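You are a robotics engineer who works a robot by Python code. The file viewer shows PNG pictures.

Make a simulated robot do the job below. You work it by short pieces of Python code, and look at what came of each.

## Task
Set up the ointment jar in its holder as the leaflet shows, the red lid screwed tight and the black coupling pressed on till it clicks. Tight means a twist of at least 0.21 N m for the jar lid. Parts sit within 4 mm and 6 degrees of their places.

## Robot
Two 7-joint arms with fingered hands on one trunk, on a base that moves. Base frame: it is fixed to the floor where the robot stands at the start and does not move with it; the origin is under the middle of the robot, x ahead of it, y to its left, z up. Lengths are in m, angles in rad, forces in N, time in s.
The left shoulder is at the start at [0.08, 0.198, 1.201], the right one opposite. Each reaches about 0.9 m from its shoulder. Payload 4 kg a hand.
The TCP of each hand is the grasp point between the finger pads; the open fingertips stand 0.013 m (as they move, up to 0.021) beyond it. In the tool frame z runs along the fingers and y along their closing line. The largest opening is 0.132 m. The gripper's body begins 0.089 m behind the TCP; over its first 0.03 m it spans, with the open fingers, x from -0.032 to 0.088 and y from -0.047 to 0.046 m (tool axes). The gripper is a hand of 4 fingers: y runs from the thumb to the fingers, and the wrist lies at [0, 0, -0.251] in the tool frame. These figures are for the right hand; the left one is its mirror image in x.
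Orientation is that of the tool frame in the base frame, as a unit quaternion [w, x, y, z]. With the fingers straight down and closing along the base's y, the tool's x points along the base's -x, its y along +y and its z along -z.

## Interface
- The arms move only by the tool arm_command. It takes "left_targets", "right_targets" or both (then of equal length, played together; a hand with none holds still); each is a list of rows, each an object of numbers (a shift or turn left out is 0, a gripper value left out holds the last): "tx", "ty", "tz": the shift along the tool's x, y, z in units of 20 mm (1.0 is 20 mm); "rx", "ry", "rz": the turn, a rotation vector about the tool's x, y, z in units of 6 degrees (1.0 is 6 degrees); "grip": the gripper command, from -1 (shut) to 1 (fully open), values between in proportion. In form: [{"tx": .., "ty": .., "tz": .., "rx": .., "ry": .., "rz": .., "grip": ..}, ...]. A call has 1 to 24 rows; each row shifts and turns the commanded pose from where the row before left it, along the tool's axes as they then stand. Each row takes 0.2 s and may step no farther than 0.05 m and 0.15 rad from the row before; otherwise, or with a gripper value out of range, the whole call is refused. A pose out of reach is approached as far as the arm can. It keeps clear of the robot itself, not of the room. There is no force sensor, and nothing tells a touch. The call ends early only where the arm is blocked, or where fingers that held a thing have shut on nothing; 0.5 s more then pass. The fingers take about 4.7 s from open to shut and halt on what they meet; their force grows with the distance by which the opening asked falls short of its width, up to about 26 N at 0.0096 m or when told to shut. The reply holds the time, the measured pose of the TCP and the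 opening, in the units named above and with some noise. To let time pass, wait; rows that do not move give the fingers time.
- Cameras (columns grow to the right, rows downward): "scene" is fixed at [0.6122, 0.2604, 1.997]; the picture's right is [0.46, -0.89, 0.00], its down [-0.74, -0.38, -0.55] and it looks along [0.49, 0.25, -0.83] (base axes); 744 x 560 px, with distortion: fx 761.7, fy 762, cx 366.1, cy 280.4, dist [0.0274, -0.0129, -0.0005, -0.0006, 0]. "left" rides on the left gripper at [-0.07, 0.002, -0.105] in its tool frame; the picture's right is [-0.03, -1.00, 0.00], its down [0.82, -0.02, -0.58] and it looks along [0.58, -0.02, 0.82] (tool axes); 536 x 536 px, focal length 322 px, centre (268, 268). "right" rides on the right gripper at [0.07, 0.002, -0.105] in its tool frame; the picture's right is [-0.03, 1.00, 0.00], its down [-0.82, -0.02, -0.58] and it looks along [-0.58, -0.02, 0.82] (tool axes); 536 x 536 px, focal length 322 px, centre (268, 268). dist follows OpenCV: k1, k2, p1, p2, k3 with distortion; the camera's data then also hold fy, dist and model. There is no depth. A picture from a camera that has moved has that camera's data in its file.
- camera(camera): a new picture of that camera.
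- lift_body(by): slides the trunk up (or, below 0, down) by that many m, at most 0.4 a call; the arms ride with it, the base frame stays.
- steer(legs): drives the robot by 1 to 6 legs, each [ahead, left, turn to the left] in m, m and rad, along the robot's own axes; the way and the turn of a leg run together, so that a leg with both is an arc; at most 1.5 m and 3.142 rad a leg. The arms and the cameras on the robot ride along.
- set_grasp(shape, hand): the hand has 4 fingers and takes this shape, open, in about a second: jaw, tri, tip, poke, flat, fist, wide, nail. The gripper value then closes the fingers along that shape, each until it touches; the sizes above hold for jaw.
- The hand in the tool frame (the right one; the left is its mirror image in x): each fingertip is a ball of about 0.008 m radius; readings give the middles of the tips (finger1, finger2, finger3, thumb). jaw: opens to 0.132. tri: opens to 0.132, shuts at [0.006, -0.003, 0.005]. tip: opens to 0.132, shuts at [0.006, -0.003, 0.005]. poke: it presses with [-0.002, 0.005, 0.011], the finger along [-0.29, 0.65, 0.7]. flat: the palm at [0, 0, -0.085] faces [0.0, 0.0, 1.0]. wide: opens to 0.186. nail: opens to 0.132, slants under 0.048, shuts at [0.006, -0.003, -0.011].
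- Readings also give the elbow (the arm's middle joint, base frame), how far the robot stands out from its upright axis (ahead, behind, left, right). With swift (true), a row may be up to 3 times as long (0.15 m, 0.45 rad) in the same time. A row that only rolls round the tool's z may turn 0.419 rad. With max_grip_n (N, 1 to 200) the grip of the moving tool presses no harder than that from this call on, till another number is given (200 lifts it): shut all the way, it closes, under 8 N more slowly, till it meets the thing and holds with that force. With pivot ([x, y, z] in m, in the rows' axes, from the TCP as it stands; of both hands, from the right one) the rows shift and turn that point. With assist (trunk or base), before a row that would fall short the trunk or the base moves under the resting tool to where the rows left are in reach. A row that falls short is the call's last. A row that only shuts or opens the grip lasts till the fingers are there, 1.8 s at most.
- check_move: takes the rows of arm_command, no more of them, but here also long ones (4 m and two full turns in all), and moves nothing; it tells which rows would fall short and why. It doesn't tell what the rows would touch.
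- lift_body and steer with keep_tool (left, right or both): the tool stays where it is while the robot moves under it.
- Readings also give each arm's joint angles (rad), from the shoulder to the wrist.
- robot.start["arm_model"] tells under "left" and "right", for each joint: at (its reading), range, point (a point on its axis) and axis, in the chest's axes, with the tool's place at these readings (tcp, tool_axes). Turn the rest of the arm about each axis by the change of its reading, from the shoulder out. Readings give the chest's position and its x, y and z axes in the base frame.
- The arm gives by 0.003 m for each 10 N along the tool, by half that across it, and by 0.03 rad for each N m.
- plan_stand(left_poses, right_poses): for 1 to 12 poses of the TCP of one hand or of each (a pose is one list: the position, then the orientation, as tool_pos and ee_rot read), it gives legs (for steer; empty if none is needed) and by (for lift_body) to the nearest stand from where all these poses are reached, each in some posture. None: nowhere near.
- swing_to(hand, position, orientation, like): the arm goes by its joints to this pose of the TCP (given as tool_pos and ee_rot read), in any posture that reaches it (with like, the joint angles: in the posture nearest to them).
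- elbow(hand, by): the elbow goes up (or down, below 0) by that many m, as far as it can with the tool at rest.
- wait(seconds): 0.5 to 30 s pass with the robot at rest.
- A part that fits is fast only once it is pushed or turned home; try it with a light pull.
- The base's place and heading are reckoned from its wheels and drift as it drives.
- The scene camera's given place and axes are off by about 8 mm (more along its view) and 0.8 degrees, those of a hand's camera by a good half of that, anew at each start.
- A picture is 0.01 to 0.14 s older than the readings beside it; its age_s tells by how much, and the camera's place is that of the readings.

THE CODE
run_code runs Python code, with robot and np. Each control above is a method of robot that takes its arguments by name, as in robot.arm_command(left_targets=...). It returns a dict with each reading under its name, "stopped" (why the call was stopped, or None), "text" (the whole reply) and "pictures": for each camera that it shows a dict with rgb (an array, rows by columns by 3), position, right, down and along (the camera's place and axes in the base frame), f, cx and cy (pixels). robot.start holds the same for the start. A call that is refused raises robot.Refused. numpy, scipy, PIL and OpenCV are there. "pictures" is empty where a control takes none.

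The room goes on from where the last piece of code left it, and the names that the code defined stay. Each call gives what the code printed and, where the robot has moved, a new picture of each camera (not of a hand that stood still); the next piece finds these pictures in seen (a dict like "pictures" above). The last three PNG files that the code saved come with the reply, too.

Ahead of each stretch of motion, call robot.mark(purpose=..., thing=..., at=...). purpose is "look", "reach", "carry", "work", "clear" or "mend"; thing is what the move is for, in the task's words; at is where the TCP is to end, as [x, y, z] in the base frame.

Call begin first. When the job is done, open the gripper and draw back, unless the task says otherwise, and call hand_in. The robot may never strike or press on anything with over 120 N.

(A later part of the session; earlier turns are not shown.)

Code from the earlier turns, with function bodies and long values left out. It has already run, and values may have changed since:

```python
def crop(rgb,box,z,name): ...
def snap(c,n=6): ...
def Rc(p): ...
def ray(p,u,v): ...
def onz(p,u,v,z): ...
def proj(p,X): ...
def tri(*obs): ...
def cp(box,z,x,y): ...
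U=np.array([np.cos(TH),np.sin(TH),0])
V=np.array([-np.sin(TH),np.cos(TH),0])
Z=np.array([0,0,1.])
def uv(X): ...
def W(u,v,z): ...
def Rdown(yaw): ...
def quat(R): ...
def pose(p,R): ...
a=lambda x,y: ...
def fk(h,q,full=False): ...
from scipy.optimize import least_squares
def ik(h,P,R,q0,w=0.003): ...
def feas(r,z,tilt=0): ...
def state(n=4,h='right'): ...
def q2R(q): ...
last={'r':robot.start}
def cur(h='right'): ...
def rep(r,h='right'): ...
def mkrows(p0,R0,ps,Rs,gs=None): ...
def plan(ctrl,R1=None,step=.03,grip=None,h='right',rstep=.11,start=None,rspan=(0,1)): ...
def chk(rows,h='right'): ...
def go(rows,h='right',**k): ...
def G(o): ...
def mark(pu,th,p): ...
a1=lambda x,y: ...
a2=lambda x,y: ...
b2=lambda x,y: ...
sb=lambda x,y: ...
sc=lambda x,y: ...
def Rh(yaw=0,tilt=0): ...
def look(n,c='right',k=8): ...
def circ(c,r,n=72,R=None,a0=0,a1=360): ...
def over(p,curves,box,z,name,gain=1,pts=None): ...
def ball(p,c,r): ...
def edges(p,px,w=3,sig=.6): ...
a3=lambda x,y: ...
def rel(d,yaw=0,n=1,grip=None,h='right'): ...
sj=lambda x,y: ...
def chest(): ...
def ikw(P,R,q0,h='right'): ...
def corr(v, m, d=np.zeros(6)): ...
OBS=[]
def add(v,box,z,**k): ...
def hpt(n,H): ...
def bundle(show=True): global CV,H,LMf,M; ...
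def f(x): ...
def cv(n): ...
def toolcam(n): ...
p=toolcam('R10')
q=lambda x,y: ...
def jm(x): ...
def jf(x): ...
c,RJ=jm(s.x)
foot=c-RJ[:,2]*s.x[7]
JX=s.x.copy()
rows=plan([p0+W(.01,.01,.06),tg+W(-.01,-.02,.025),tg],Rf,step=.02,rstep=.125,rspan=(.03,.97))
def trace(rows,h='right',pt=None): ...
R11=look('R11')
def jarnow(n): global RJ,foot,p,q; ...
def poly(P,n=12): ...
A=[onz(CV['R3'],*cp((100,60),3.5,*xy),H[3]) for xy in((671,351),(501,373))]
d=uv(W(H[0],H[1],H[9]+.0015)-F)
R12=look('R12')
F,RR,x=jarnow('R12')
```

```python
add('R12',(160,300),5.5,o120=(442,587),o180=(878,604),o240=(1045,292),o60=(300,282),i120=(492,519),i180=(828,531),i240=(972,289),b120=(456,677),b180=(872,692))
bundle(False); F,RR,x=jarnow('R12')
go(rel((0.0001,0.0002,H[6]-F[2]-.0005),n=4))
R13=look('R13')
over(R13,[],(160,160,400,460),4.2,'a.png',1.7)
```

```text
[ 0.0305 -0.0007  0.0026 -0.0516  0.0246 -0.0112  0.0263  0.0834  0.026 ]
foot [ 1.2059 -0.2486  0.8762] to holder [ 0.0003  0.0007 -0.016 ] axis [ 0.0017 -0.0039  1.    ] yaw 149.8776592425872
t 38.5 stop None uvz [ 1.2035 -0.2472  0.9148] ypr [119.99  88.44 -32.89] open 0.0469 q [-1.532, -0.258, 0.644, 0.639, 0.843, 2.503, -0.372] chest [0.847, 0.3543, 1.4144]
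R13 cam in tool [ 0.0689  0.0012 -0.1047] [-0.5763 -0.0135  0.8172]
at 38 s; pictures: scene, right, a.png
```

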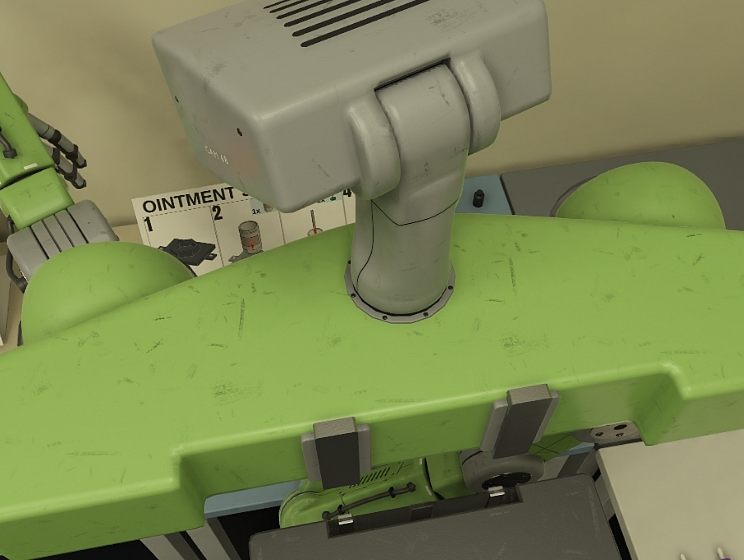

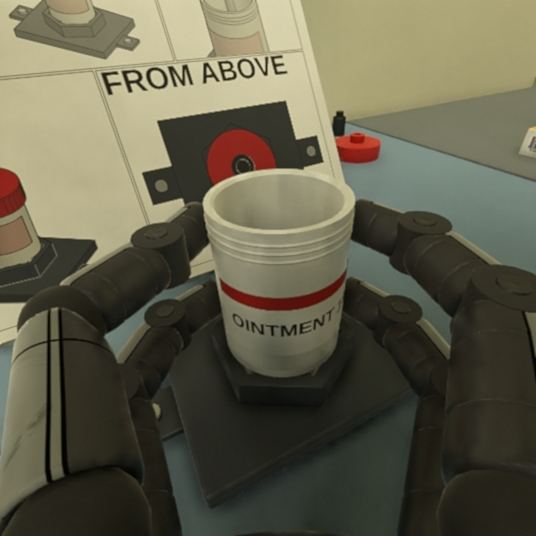

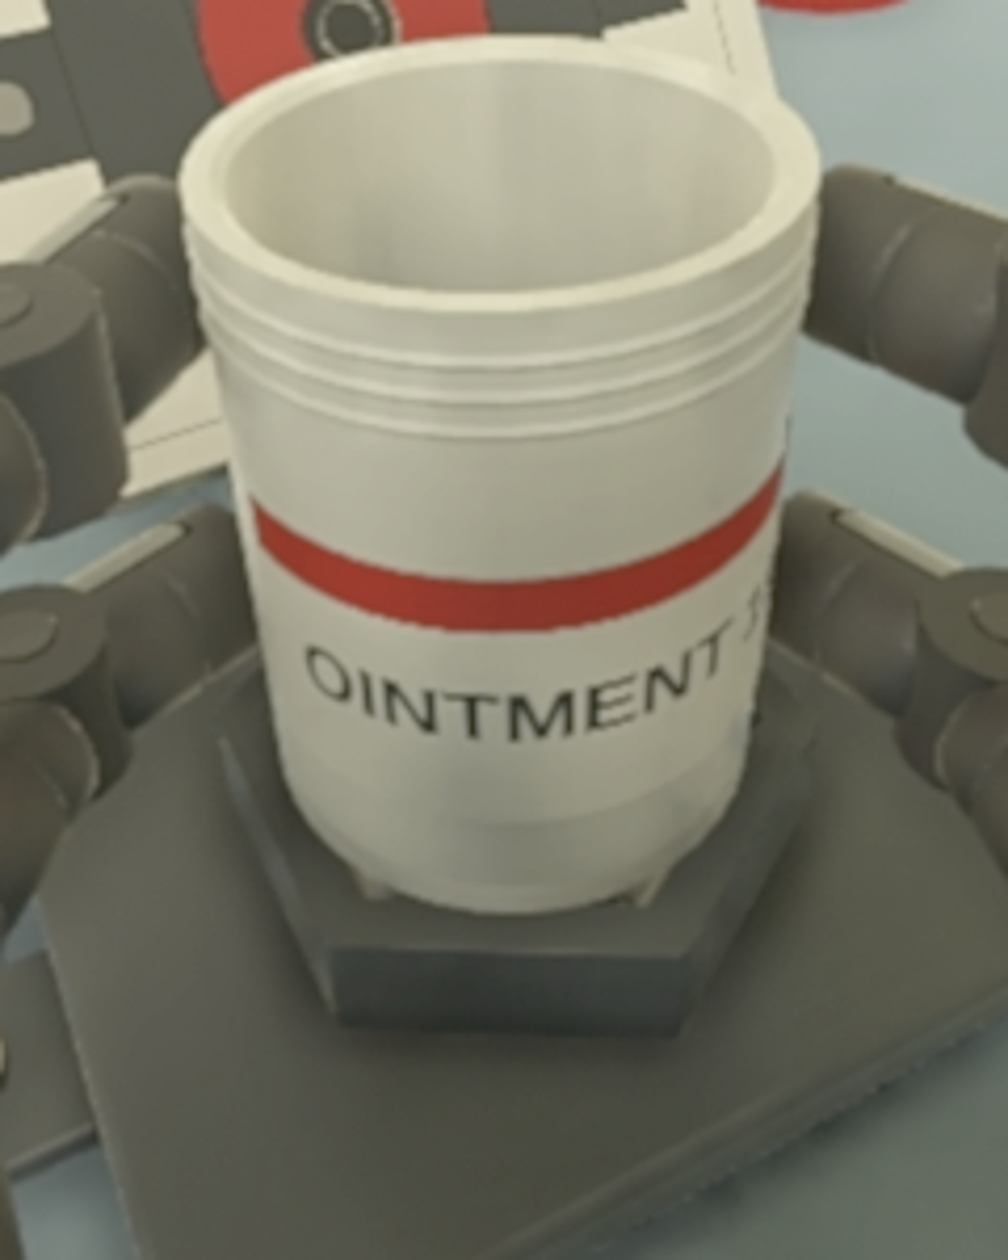

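```python
add('R13',(160,160),4.2,o120=(330,945),o180=(686,957),b120=(341,1023),b180=(679,1036))
for n,box,pts in(('R3',(160,330),((300,824),(900,825))),('R6',(170,310),((200,528),(700,521)))): print('back edge',[uv(onz(CV[n],*cp(box,5,*xy),H[3])) for xy in pts])
o,d=ray(CV['R2'],*cp((200,70),4,291,407)); print('jar floor',uv(o+d*((1.1805+.0223-o@U)/(d@U))))
p0,R0_=cur(); tg=W(1.23,-.43,1.03)
rows=plan([p0+W(-.005,0,.10),W(1.19,-.31,1.04),tg],Rh(55,6),step=.025,rstep=.125,rspan=(.12,1)); print(len(rows),max(np.linalg.norm([w['rx'],w['ry'],w['rz']]) for w in rows)*.1047); chk(rows); trace(rows)
```

```text
back edge [array([ 1.599 , -0.4972,  0.8518]), array([ 1.5989, -0.3381,  0.8518])]
back edge [array([ 1.6017, -0.5142,  0.8518]), array([ 1.6028, -0.3547,  0.8518])]
jar floor [ 1.2028 -0.4186  0.8706]
24 0.13058566899881702
every row is in reach
right fingertips at the last pose, as now bent (base frame): [[1.21, 0.381, 1.022], [1.208, 0.416, 1.026], [1.27, 0.418, 1.025], [1.271, 0.381, 1.023]]
[ 1.203 -0.247  0.921] [ 0.98  -0.133  0.927] [-1.52 -0.29  0.67  0.66  0.84  2.49 -0.39] 0.0
[ 1.203 -0.247  0.929] [ 0.979 -0.133  0.935] [-1.53 -0.32  0.71  0.68  0.82  2.51 -0.43] 0.0
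[ 1.202 -0.248  0.938] [ 0.979 -0.133  0.944] [-1.53 -0.35  0.75  0.7   0.8   2.52 -0.46] 0.0
[ 1.202 -0.248  0.948] [ 0.978 -0.134  0.954] [-1.53 -0.39  0.79  0.73  0.78  2.54 -0.51] 0.0
[ 1.201 -0.249  0.959] [ 0.985 -0.123  0.979] [-1.51 -0.42  0.85  0.77  0.77  2.59 -0.54] 0.0
[ 1.2   -0.251  0.971] [ 0.993 -0.114  1.007] [-1.49 -0.46  0.92  0.81  0.77  2.65 -0.57] 0.0
[ 1.199 -0.253  0.984] [ 1.002 -0.107  1.037] [-1.46 -0.5   1.    0.85  0.76  2.72 -0.61] 0.0
[ 1.198 -0.256  0.997] [ 1.013 -0.104  1.069] [-1.43 -0.55  1.09  0.89  0.75  2.79 -0.65] 0.0
[ 1.197 -0.261  1.009] [ 1.024 -0.104  1.102] [-1.39 -0.61  1.2   0.92  0.74  2.86 -0.68] 0.0
[ 1.196 -0.269  1.021] [ 1.037 -0.111  1.134] [-1.35 -0.71  1.36  0.9   0.82  2.86 -0.61] 0.0
[ 1.194 -0.281  1.028] [ 1.05  -0.124  1.161] [-1.3  -0.81  1.45  0.97  0.9   2.86 -0.57] 0.0
[ 1.194 -0.295  1.032] [ 1.066 -0.143  1.184] [-1.23 -0.87  1.45  1.11  0.96  2.86 -0.54] 0.0
[ 1.196 -0.31   1.033] [ 1.083 -0.165  1.205] [-1.15 -0.91  1.41  1.26  1.04  2.85 -0.52] 0.0
[ 1.199 -0.324  1.034] [ 1.101 -0.19   1.223] [-1.05 -0.92  1.35  1.41  1.14  2.82 -0.5 ] 0.0
[ 1.202 -0.338  1.034] [ 1.119 -0.217  1.238] [-0.94 -0.92  1.29  1.55  1.24  2.8  -0.49] 0.0
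[ 1.206 -0.351  1.034] [ 1.135 -0.246  1.251] [-0.82 -0.91  1.22  1.67  1.35  2.77 -0.49] 0.0
[ 1.209 -0.364  1.034] [ 1.151 -0.276  1.262] [-0.68 -0.89  1.17  1.76  1.46  2.76 -0.5 ] 0.0
[ 1.213 -0.376  1.034] [ 1.165 -0.306  1.27 ] [-0.55 -0.87  1.12  1.82  1.56  2.75 -0.53] 0.0
[ 1.216 -0.387  1.033] [ 1.177 -0.335  1.275] [-0.41 -0.85  1.1   1.86  1.66  2.76 -0.56] 0.0
[ 1.22  -0.398  1.032] [ 1.188 -0.363  1.279] [-0.28 -0.83  1.09  1.87  1.74  2.77 -0.6 ] 0.0
[ 1.223 -0.408  1.032] [ 1.197 -0.39   1.281] [-0.16 -0.82  1.09  1.86  1.81  2.8  -0.64] 0.0
[ 1.226 -0.416  1.031] [ 1.205 -0.413  1.281] [-0.05 -0.81  1.11  1.84  1.86  2.83 -0.68] 0.0
[ 1.228 -0.424  1.031] [ 1.21  -0.434  1.281] [ 0.03 -0.81  1.13  1.8   1.9   2.85 -0.72] 0.0
[ 1.23 -0.43  1.03] [ 1.215 -0.451  1.28 ] [ 0.1  -0.81  1.16  1.76  1.95  2.86 -0.73] 0.0
at 38 s; pictures: scene
```

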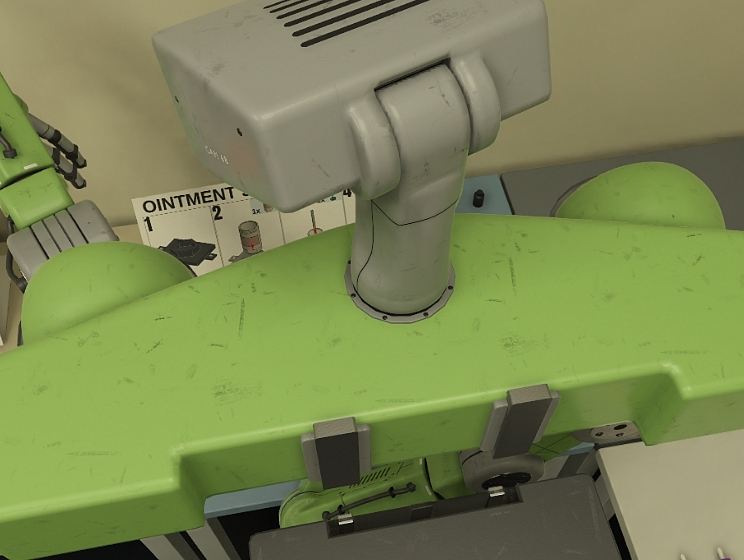

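```python
mark('clear','ointment jar',tg)
go([dict(grip=G(.07))])
R14=look('R14',k=3)
rows[0]['grip']=G(.11)
go(rows)
mark('reach','mixing blade',W(1.55,-.43,.965))
r=robot.set_grasp(shape='tip',hand='right'); rep(r)
R15=look('R15'); print(R15['tips'])
```

```text
t 39.9 stop None uvz [ 1.2034 -0.247   0.9143] ypr [124.61  88.15 -28.11] open 0.0691 q [-1.532, -0.262, 0.646, 0.644, 0.85, 2.499, -0.372] chest [0.8471, 0.3546, 1.4143]
R14 cam in tool [ 0.068   0.002  -0.1049] [-0.5775 -0.0146  0.8162]
t 45.1 stop None uvz [ 1.2295 -0.4298  1.029 ] ypr [55.07 -5.76  0.3 ] open 0.1089 q [0.101, -0.846, 1.201, 1.744, 1.998, 2.808, -0.682] chest [0.8482, 0.3524, 1.4136]
t 46.0 stop None uvz [ 1.2293 -0.4297  1.0291] ypr [55.   -5.6   0.14] open 0.1311 q [0.098, -0.846, 1.199, 1.745, 1.997, 2.806, -0.681] chest [0.848, 0.3524, 1.4136]
R15 cam in tool [ 0.0697  0.0009 -0.1042] [-0.579  -0.014   0.8152]
[[ 0.0186  0.0739  0.0056]
 [-0.0183  0.0741  0.0053]
 [-0.0187 -0.0741  0.0058]
 [ 0.0181 -0.0736  0.0072]]
at 46 s; pictures: scene, right
```

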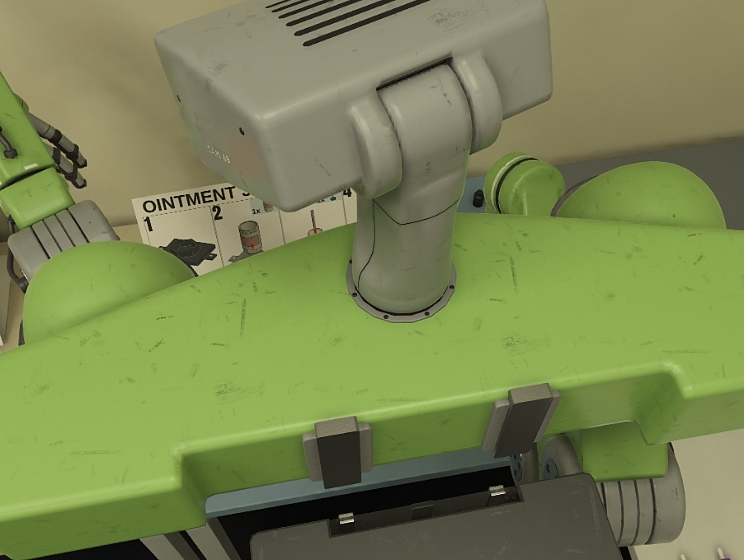

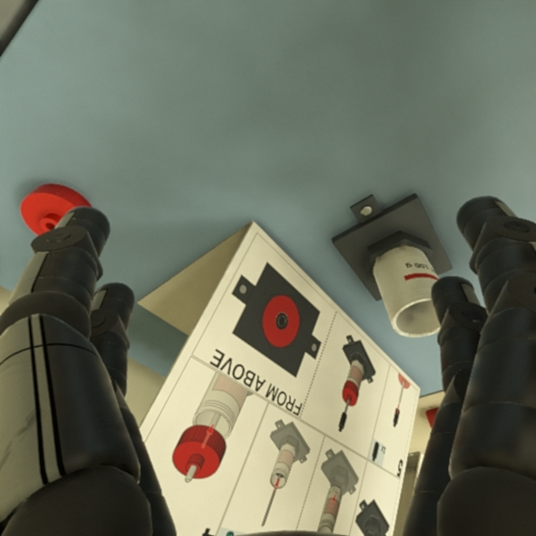

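```python
tg=W(1.515,-.462,1.0)
rows=plan([W(1.31,-.49,1.03),W(1.46,-.49,1.015),tg],Rh(3,12),step=.022,grip=G(.03),rspan=(0,.85)); print(len(rows)); chk(rows)
go(rows)
R16=look('R16'); print(R16['tips'],last['r']['stands out'])
over(R15,[],(230,180,470,380),5,'b.png',1.5)
over(R16,[],(180,120,460,420),4,'a.png',1.4)
```

```text
18
right hand would fall short: row 1, 2, 3, 4, 5 (row 1: the arm would meet the robot's body; short by 0.005 m and 0.017 rad; another posture of the arm reaches the last pose; with assist the robot looks for a place from which the rows are in reach)
right fingertips at the last pose, as now bent (base frame): [[1.427, 0.591, 0.992], [1.454, 0.613, 0.999], [1.549, 0.5, 0.999], [1.522, 0.477, 0.99]]
t 46.7 stop None uvz [ 1.2341 -0.4336  1.0285] ypr [54.02 -6.08  0.35] open 0.1088 q [0.115, -0.831, 1.197, 1.733, 2.004, 2.81, -0.679] chest [0.8483, 0.3525, 1.4136]
R16 cam in tool [ 0.0693  0.0029 -0.1045] [-0.579  -0.0135  0.8152]
[[ 0.0182  0.0581  0.0051]
 [-0.0181  0.0593  0.0057]
 [-0.0182 -0.058   0.0049]
 [ 0.0181 -0.0595  0.0048]] [0.618, 0.275, 0.487, 0.295]
at 48 s; pictures: scene, right, b.png, a.png
```

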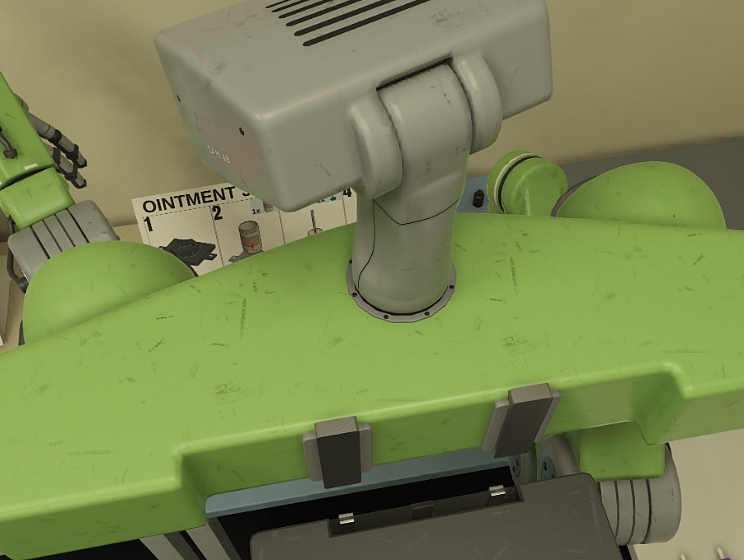

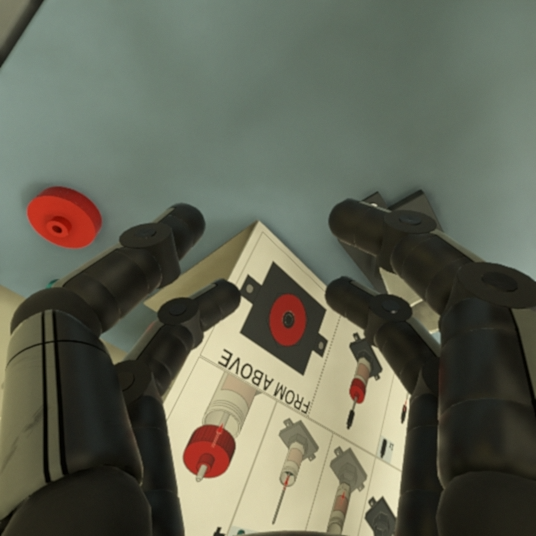

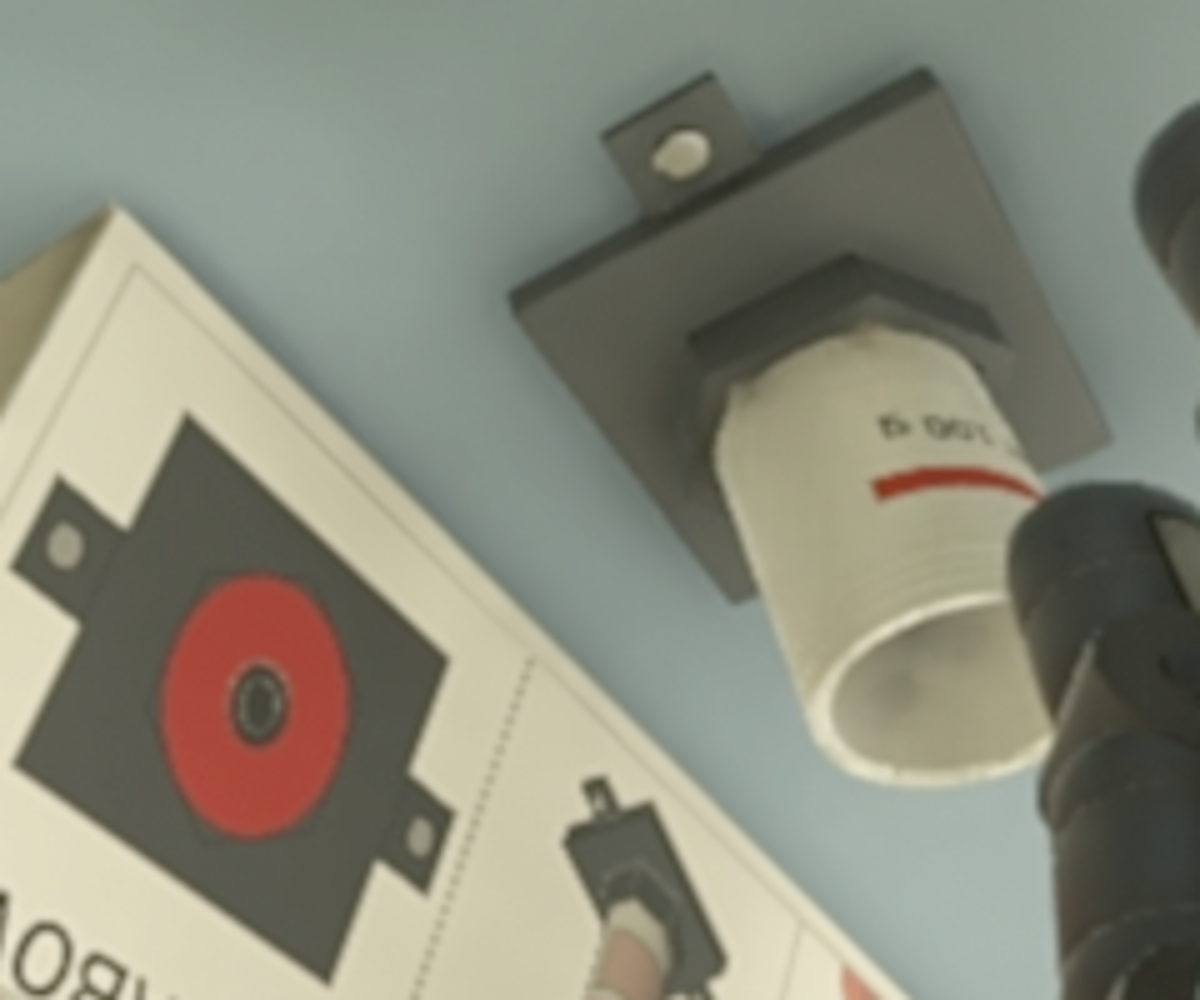

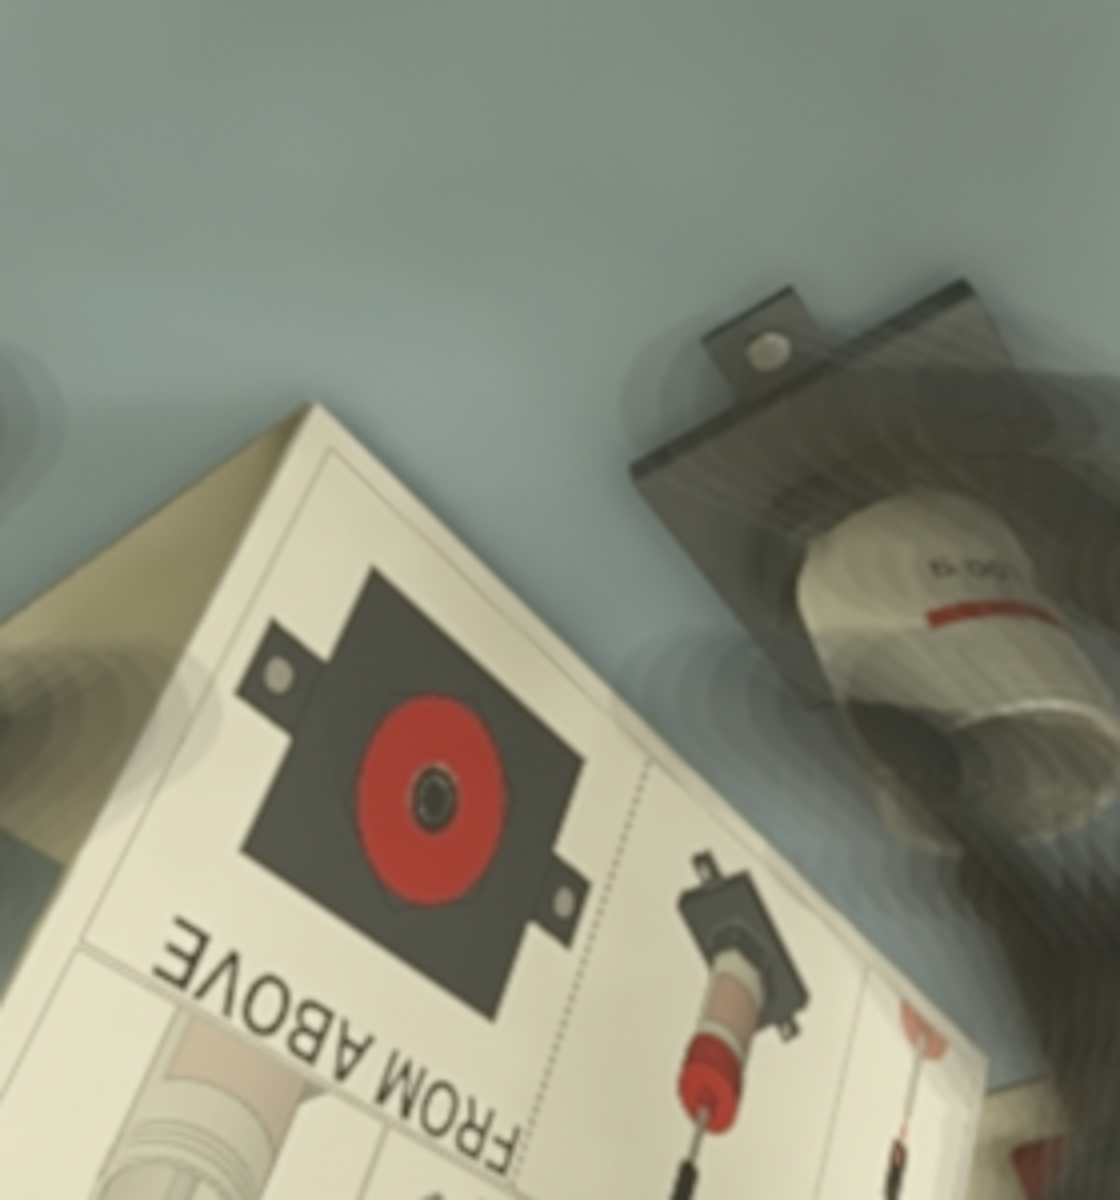

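```python
print(last['r']['text'])
R16=look('R16'); over(R16,[],(0,120,536,536),2.4,'a.png',1.4)
def ok(rows,h='right',v=True):
    t=robot.check_move(**{h+'_targets':rows})['text']
    if v: print(t)
    return t.startswith('every row')
for mid in(W(1.29,-.47,.99),W(1.29,-.47,1.01)):
    rows=plan([mid,W(1.46,-.485,1.0),tg],Rh(3,12),step=.028,rspan=(0,.85)); ok(rows)
```

```text
t: 46.7
left_tool_pos: [1.0184, 0.9896, 1.2153]
left_ee_rot: [0.0, -0.319, 0.948, 0.0]
left_opening: 0.1319
left_shape: jaw
left_fingertips: [[-0.0181, 0.0739, 0.0046], [0.0186, 0.0745, 0.0044], [0.018, -0.0735, 0.005], [-0.0178, -0.0738, 0.0056]]
left_joint angles: [0.436, 0.367, 1.628, 0.056, 1.25, -2.813, 2.384]
left_elbow: [0.8817, 0.7342, 1.3591]
right_tool_pos: [1.2459, 0.3986, 1.0285]
right_ee_rot: [-0.035, 0.713, -0.699, -0.04]
right_opening: 0.1088
right_shape: tip
right_fingertips: [[0.0182, 0.0581, 0.0051], [-0.0181, 0.0593, 0.0057], [-0.0182, -0.058, 0.0049], [0.0181, -0.0595, 0.0048]]
right_joint angles: [0.115, -0.831, 1.197, 1.733, 2.004, 2.81, -0.679]
right_elbow: [1.0019, 0.2252, 1.1579]
right hand out of reach, approached as far as the arm can: row 1 (row 1: the arm would meet the robot's body; short by 0.005 m and 0.017 rad)
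right joints allow a turn about the tool's z of: [3.665, 0.0]
trunk travel left (down, up): [-0.819, 0.021]
robot x, y, heading: [0.8453, 0.3517, 0.651]
stands out: [0.618, 0.275, 0.487, 0.295]
chest position: [0.8483, 0.3525, 1.4136]
chest axes: [[0.7961, 0.6052, -0.0019], [-0.6052, 0.7961, -0.0005], [0.0012, 0.0016, 1.0]]
R16 cam in tool [ 0.0693  0.003  -0.1045] [-0.579  -0.0136  0.8152]
right hand would fall short: row 1, 2, 3 (row 1: the arm would meet the robot's body; short by 0.012 m and 0.035 rad; another posture of the arm reaches the last pose; with assist the robot looks for a place from which the rows are in reach)
right fingertips at the last pose, as now bent (base frame): [[1.458, 0.552, 0.992], [1.485, 0.575, 0.999], [1.515, 0.539, 1.0], [1.49, 0.514, 0.991]]
right hand would fall short: row 1, 2, 3 (row 1: the arm would meet the robot's body; short by 0.012 m and 0.035 rad; another posture of the arm reaches the last pose; with assist the robot looks for a place from which the rows are in reach)
right fingertips at the last pose, as now bent (base frame): [[1.458, 0.553, 0.992], [1.485, 0.575, 0.999], [1.515, 0.539, 1.0], [1.49, 0.514, 0.991]]
at 48 s; pictures: scene, right, a.png
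```

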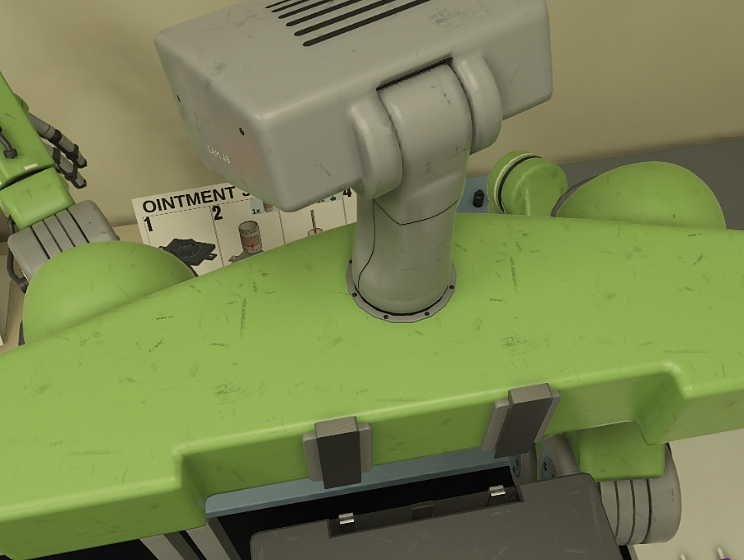

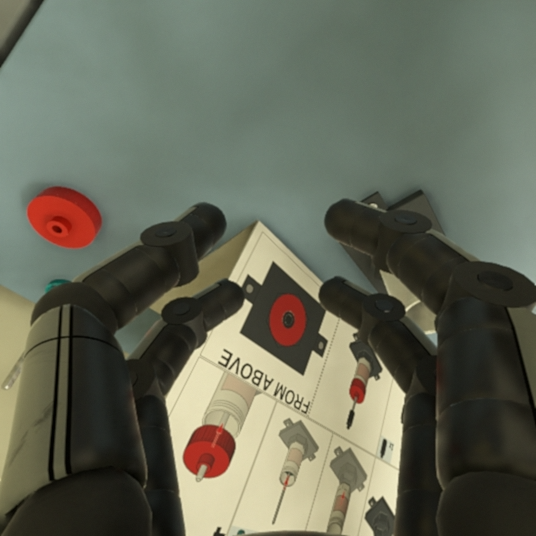

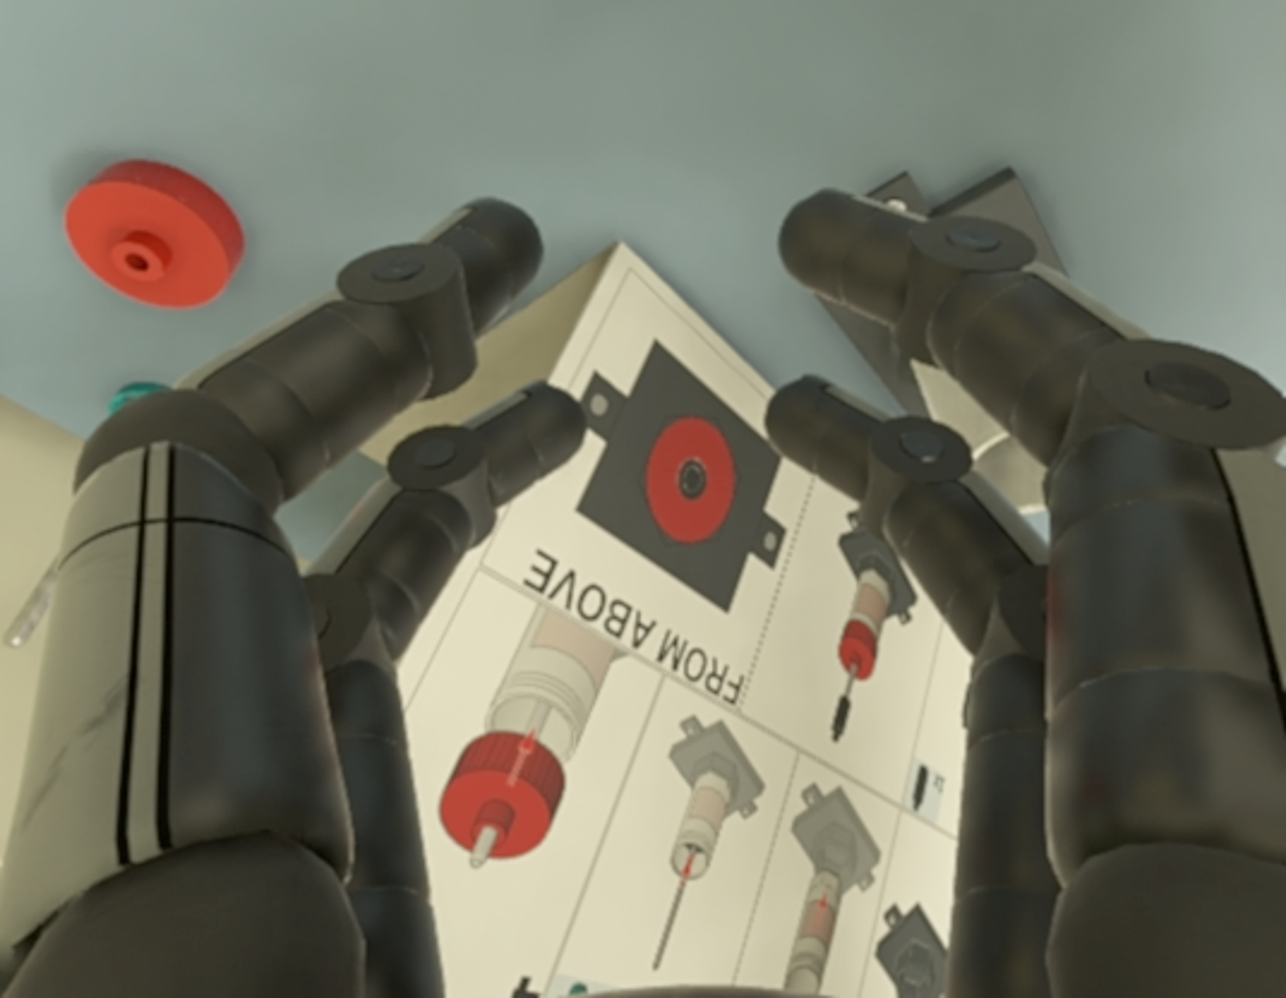

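```python
add('R15',(230,180),5,sr=(682,154),Leaf=(116,206),Dot1=(65,546),pfr=(513,312),pnr=(939,85),pnl=(1112,439),pfl=(733,604),gfr=(508,292),gnr=(927,65),b240=(852,252),b300=(688,334),b180=(995,313))
add('R16',(0,120),2.4,Hole=(138,262),Tip=(16,639),Leaf=(621,241),Dot1=(598,404))
bundle()
PF=np.array([-.018,0,.0053]); Rb=Rh(8,15)
tip=W(*LMf['Tip']); gp=tip-Z*.012-Rb@PF
pre=gp-.03*(np.cos(.14)*U+np.sin(.14)*V)+Z*.004
for rs,mid in(((.2,.85),W(1.30,-.47,1.0)),((.3,.85),W(1.30,-.47,.99)),((.3,.85),W(1.27,-.44,.98))):
    rows=plan([mid,W(1.44,-.48,.985),pre],Rb,step=.028,rspan=rs)
    if ok(rows): break
print(len(rows)); trace(rows)
p0,R0_=cur()
for y in(10,35,60):
    Rj=Rh(y,15); hv=W(H[0],H[1],1.07)-Rj@PF
    print(y); ok(mkrows(p0,R0_,[W(1.3,-.46,.99),pre,gp,W(1.40,-.47,1.03),W(1.27,-.42,1.07),hv,hv-Z*.08],[R0_,Rb,Rb,Rb,Rb,Rj,Rj]))
```

```text
M [ 0.006  -0.0033  0.0011  0.0109 -0.0089  0.0057 -0.0002] 
sd [0.0007 0.0005 0.0007 0.0017 0.0016 0.0022 0.0026] 
H [ 1.2059 -0.248  -0.0025  0.8521  0.0441  0.0541  0.8608  0.0345  0.0277
  0.8753  0.0669  0.8574] 
sd [0.0006 0.0003 0.0026 0.0009 0.0002 0.0003 0.0006 0.0001 0.0001 0.0006
 0.0003 0.0007]
{'Leaf': array([ 1.3008, -0.3697,  0.8547]), 'Hole': array([ 1.4453, -0.4876,  0.8771]), 'Coup': array([ 1.5385, -0.5292,  0.8836]), 'Tip': array([ 1.5508, -0.4299,  0.9745]), 'Dot1': array([ 1.3311, -0.3438,  0.9111]), 'Disc': array([ 1.5508, -0.4298,  0.8567])}
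{'R16': array([-0.0003, -0.0002,  0.0002,  0.0002, -0.0009,  0.0006]), 'R2': array([ 0.0007,  0.0001, -0.0003, -0.0002, -0.0001, -0.0007]), 'R3': array([-0.0001,  0.0002, -0.    ,  0.0002,  0.0006, -0.0002]), 'R5': array([ 0.0001, -0.    , -0.0002,  0.0003,  0.0007,  0.0001]), 'R6': array([-0.0004, -0.0004,  0.0001, -0.0005,  0.0008, -0.0005]), 'R7': array([-0.0002,  0.0001,  0.0002,  0.0009,  0.0002,  0.0006])}
rms 0.7713539685001863 [(('R15', 'b180'), array([-2.5, -2.4]))]
right hand would fall short: row 1, 2, 3, 4, 5 (row 1: the arm would meet the robot's body; short by 0.012 m and 0.0 rad; another posture of the arm reaches the last pose; with assist the robot looks for a place from which the rows are in reach)
right fingertips at the last pose, as now bent (base frame): [[1.433, 0.563, 0.958], [1.458, 0.588, 0.966], [1.491, 0.554, 0.967], [1.468, 0.528, 0.957]]
right hand would fall short: row 1, 2, 3, 4, 5, 6, 7 (row 1: the arm would meet the robot's body; short by 0.01 m and 0.0 rad; another posture of the arm reaches the last pose; with assist the robot looks for a place from which the rows are in reach)
right fingertips at the last pose, as now bent (base frame): [[1.433, 0.563, 0.958], [1.458, 0.588, 0.967], [1.491, 0.554, 0.968], [1.469, 0.528, 0.958]]
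every row is in reach
right fingertips at the last pose, as now bent (base frame): [[1.433, 0.563, 0.958], [1.458, 0.588, 0.966], [1.491, 0.554, 0.968], [1.468, 0.528, 0.957]]
17
[ 1.24  -0.435  1.021] [ 1.226 -0.457  1.27 ] [ 0.11 -0.77  1.15  1.71  2.02  2.79 -0.66] 0.0
[ 1.25  -0.437  1.012] [ 1.235 -0.459  1.262] [ 0.11 -0.71  1.09  1.7   2.05  2.76 -0.63] 0.0
[ 1.261 -0.439  1.003] [ 1.247 -0.461  1.253] [ 0.12 -0.64  1.04  1.67  2.08  2.72 -0.61] 0.0
[ 1.276 -0.442  0.995] [ 1.262 -0.465  1.245] [ 0.12 -0.57  0.99  1.63  2.1   2.69 -0.59] 0.0
[ 1.293 -0.446  0.989] [ 1.279 -0.468  1.239] [ 0.13 -0.49  0.95  1.59  2.13  2.66 -0.57] 0.0
[ 1.312 -0.45   0.985] [ 1.296 -0.473  1.234] [ 0.13 -0.41  0.9   1.55  2.16  2.63 -0.52] 0.0
[ 1.333 -0.455  0.983] [ 1.309 -0.478  1.232] [ 0.14 -0.32  0.82  1.55  2.21  2.58 -0.38] 0.0
[ 1.353 -0.46   0.982] [ 1.323 -0.482  1.231] [ 0.15 -0.24  0.75  1.54  2.25  2.53 -0.24] 0.0
[ 1.374 -0.464  0.983] [ 1.337 -0.486  1.23 ] [ 0.15 -0.17  0.69  1.52  2.29  2.47 -0.1 ] 0.0
[ 1.396 -0.466  0.982] [ 1.352 -0.486  1.229] [ 0.15 -0.09  0.63  1.5   2.34  2.41  0.06] 0.0
[ 1.416 -0.466  0.981] [ 1.366 -0.484  1.227] [ 0.14 -0.03  0.58  1.48  2.37  2.34  0.22] 0.0
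[ 1.436 -0.464  0.98 ] [ 1.38  -0.478  1.224] [0.12 0.04 0.53 1.46 2.41 2.27 0.37] 0.0
[ 1.454 -0.46   0.977] [ 1.393 -0.471  1.22 ] [0.1  0.09 0.48 1.43 2.43 2.2  0.52] 0.0
[ 1.47  -0.454  0.975] [ 1.406 -0.463  1.217] [0.08 0.14 0.45 1.39 2.45 2.14 0.63] 0.0
[ 1.483 -0.448  0.972] [ 1.419 -0.457  1.214] [0.06 0.19 0.42 1.35 2.47 2.11 0.66] 0.0
[ 1.494 -0.442  0.969] [ 1.43  -0.451  1.212] [0.05 0.23 0.4  1.31 2.49 2.07 0.69] 0.0
[ 1.503 -0.437  0.967] [ 1.438 -0.446  1.209] [0.04 0.26 0.38 1.28 2.5  2.04 0.72] 0.0
10
right hand would fall short: row 1, 2 (row 1: the arm would meet the robot's body; short by 0.079 m and 0.0 rad; another posture of the arm reaches the last pose; with assist the robot looks for a place from which the rows are in reach)
right fingertips at the last pose, as now bent (base frame): [[1.069, 0.521, 0.98], [1.093, 0.547, 0.989], [1.127, 0.515, 0.99], [1.106, 0.487, 0.98]]
35
right hand would fall short: row 1, 2 (row 1: the arm would meet the robot's body; short by 0.079 m and 0.0 rad; another posture of the arm reaches the last pose; with assist the robot looks for a place from which the rows are in reach)
right fingertips at the last pose, as now bent (base frame): [[1.077, 0.505, 0.981], [1.088, 0.538, 0.989], [1.132, 0.523, 0.99], [1.124, 0.489, 0.98]]
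60
right hand would fall short: row 1, 2 (row 1: the arm would meet the robot's body; short by 0.079 m and 0.0 rad; another posture of the arm reaches the last pose; with assist the robot looks for a place from which the rows are in reach)
right fingertips at the last pose, as now bent (base frame): [[1.091, 0.493, 0.981], [1.087, 0.527, 0.989], [1.133, 0.533, 0.99], [1.14, 0.499, 0.98]]
at 48 s; pictures: scene
```

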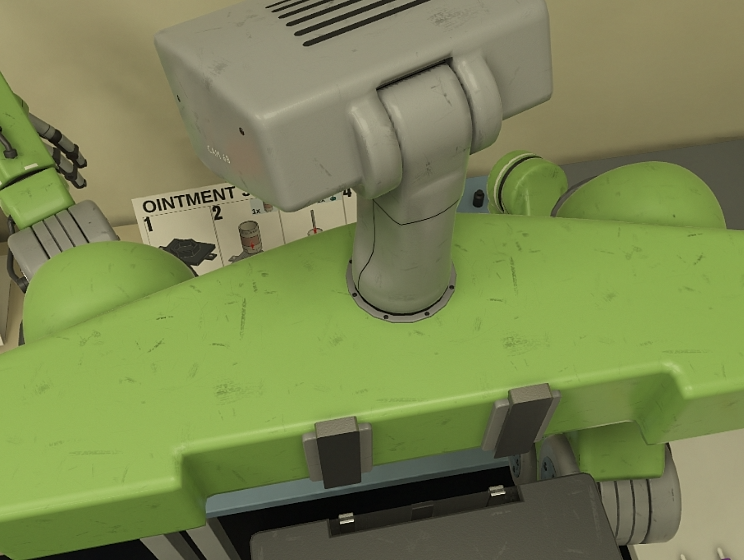

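```python
mark('reach','mixing blade',gp)
go(rows)
R17=look('R17'); print(R17['tips'],last['r']['stands out'])
P=cv('R17')
over(P,[circ(tip,.004,16),circ(W(*LMf['Disc']),.021)]+[ball(P,P['tcp']+P['R']@t,.008) for t in P['tips']],(170,130,390,370),5,'a.png',1.4)
```

```text
t 51.8 stop None uvz [ 1.5017 -0.4363  0.9677] ypr [  7.88 -14.96  -0.22] open 0.0299 q [0.042, 0.265, 0.349, 1.328, 2.482, 2.075, 0.703] chest [0.8492, 0.3548, 1.4133]
R17 cam in tool [ 0.0682  0.0003 -0.1051] [-0.5765 -0.0169  0.817 ]
[[ 0.0179  0.0225  0.0044]
 [-0.018   0.0223  0.0054]
 [-0.0183 -0.0231  0.0048]
 [ 0.0181 -0.0238  0.006 ]] [0.647, 0.275, 0.487, 0.276]
at 52 s; pictures: scene, right, a.png
```

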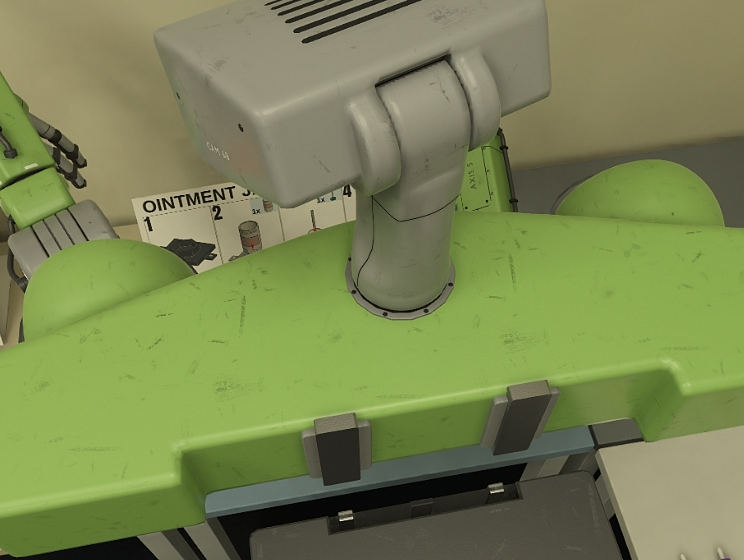

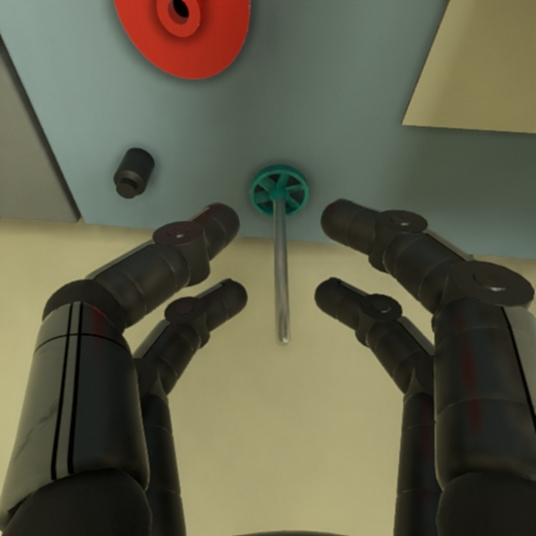

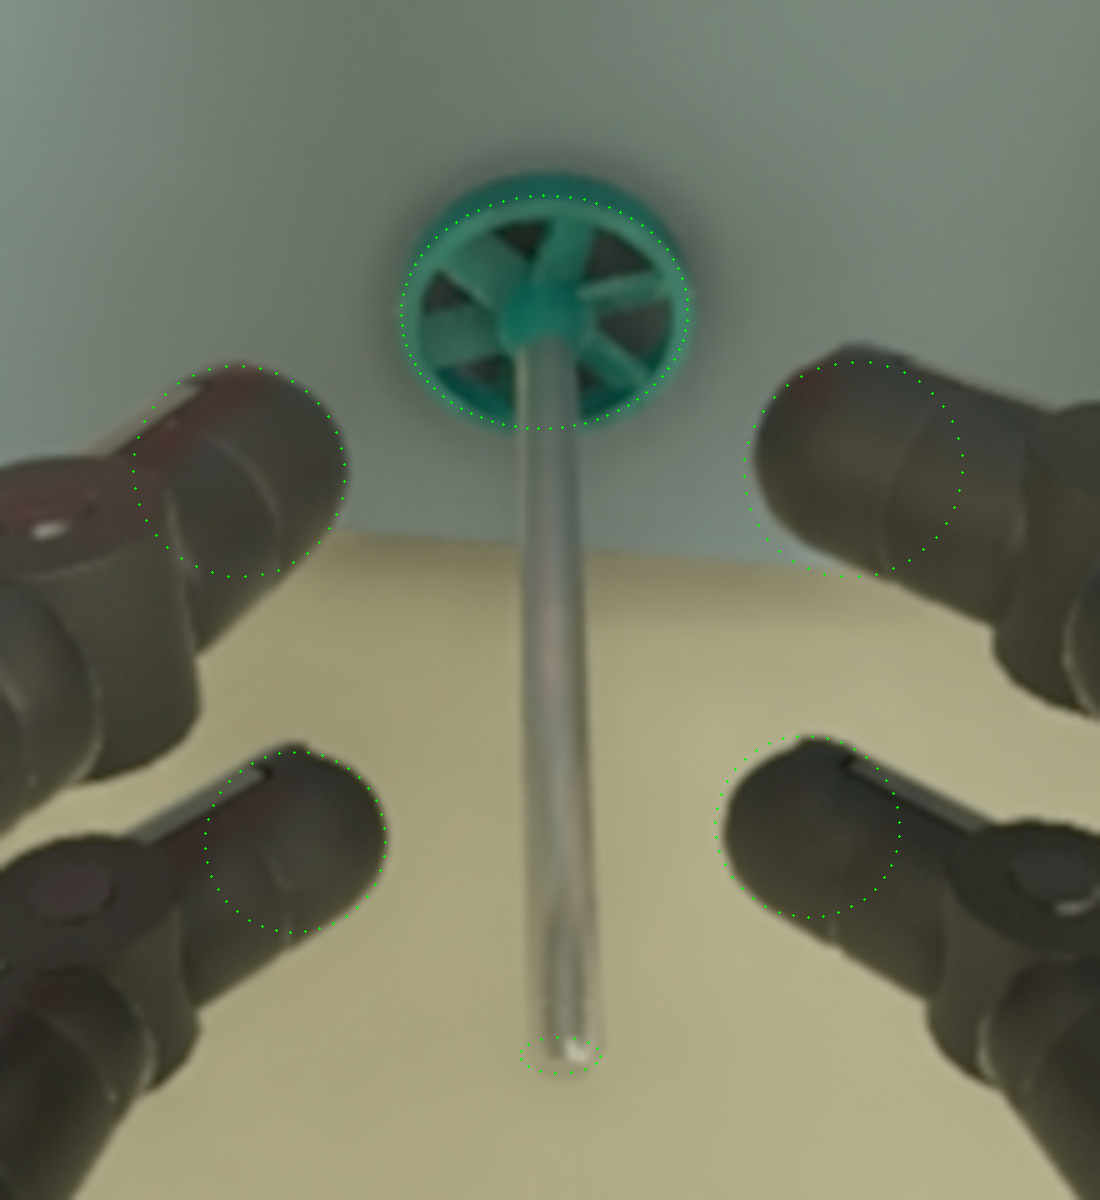

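```python
OBS[:]=[o for o in OBS if o[:2]!=('R15','b180')]
add('R17',(170,130),5,Disc=(548,321),Tip=(565,1058)); add('R17',(0,0),1,Coup=(126,190))
bundle()
P=cv('R17'); tip=W(*LMf['Tip']); d=uv(tip-Z*.012-(P['tcp']+P['R']@PF)); print(d)
go(rel(d,n=4,grip=G(.018)))
R18=look('R18'); print(R18['tips'])
P=cv('R18'); print(uv(tip-(P['tcp']+P['R']@PF)))
over(P,[circ(tip,.004,16),circ(W(*LMf['Disc']),.021)]+[ball(P,P['tcp']+P['R']@t,.008) for t in P['tips']],(90,100,390,370),4.5,'a.png',1.4)
```

```text
M [ 0.006  -0.0034  0.0012  0.0106 -0.0092  0.0048 -0.0004] 
sd [0.0006 0.0004 0.0007 0.0016 0.0015 0.0017 0.0025] 
H [ 1.2058 -0.248  -0.0018  0.8523  0.0441  0.0541  0.8609  0.0345  0.0277
  0.8754  0.0669  0.8576] 
sd [0.0005 0.0003 0.0021 0.0009 0.0002 0.0003 0.0006 0.0001 0.0001 0.0006
 0.0002 0.0007]
{'Leaf': array([ 1.3007, -0.3696,  0.8549]), 'Hole': array([ 1.445 , -0.4873,  0.8774]), 'Coup': array([ 1.537 , -0.5283,  0.8844]), 'Tip': array([ 1.5508, -0.4296,  0.9746]), 'Dot1': array([ 1.331 , -0.3437,  0.9113]), 'Disc': array([ 1.5508, -0.4294,  0.8569])}
{'R17': array([ 0.0001, -0.0001, -0.0001, -0.0002, -0.0003,  0.0001]), 'R2': array([ 0.0007,  0.0001, -0.0003, -0.0002, -0.    , -0.0007]), 'R3': array([-0.0001,  0.0002,  0.    ,  0.0002,  0.0004, -0.    ]), 'R5': array([ 0.0001, -0.    , -0.0002,  0.0002,  0.0008,  0.0001]), 'R6': array([-0.0004, -0.0004,  0.    , -0.0005,  0.0008, -0.0005]), 'R7': array([-0.0001,  0.0001,  0.0003,  0.0009,  0.0001,  0.0005])}
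rms 0.7299455972711525 []
[ 0.0296  0.0049 -0.0049]
t 53.1 stop None uvz [ 1.5318 -0.4331  0.9619] ypr [  7.88 -14.96  -0.22] open 0.0166 q [0.03, 0.384, 0.286, 1.211, 2.531, 1.981, 0.763] chest [0.8494, 0.3548, 1.4133]
R18 cam in tool [ 0.0692  0.002  -0.1055] [-0.5785 -0.0153  0.8155]
[[ 0.0177  0.0168  0.0066]
 [-0.0179  0.0149  0.0052]
 [-0.0181 -0.0172  0.0047]
 [ 0.0173 -0.0163  0.0051]]
[0.0001 0.0007 0.0126]
at 53 s; pictures: scene, right, a.png
```

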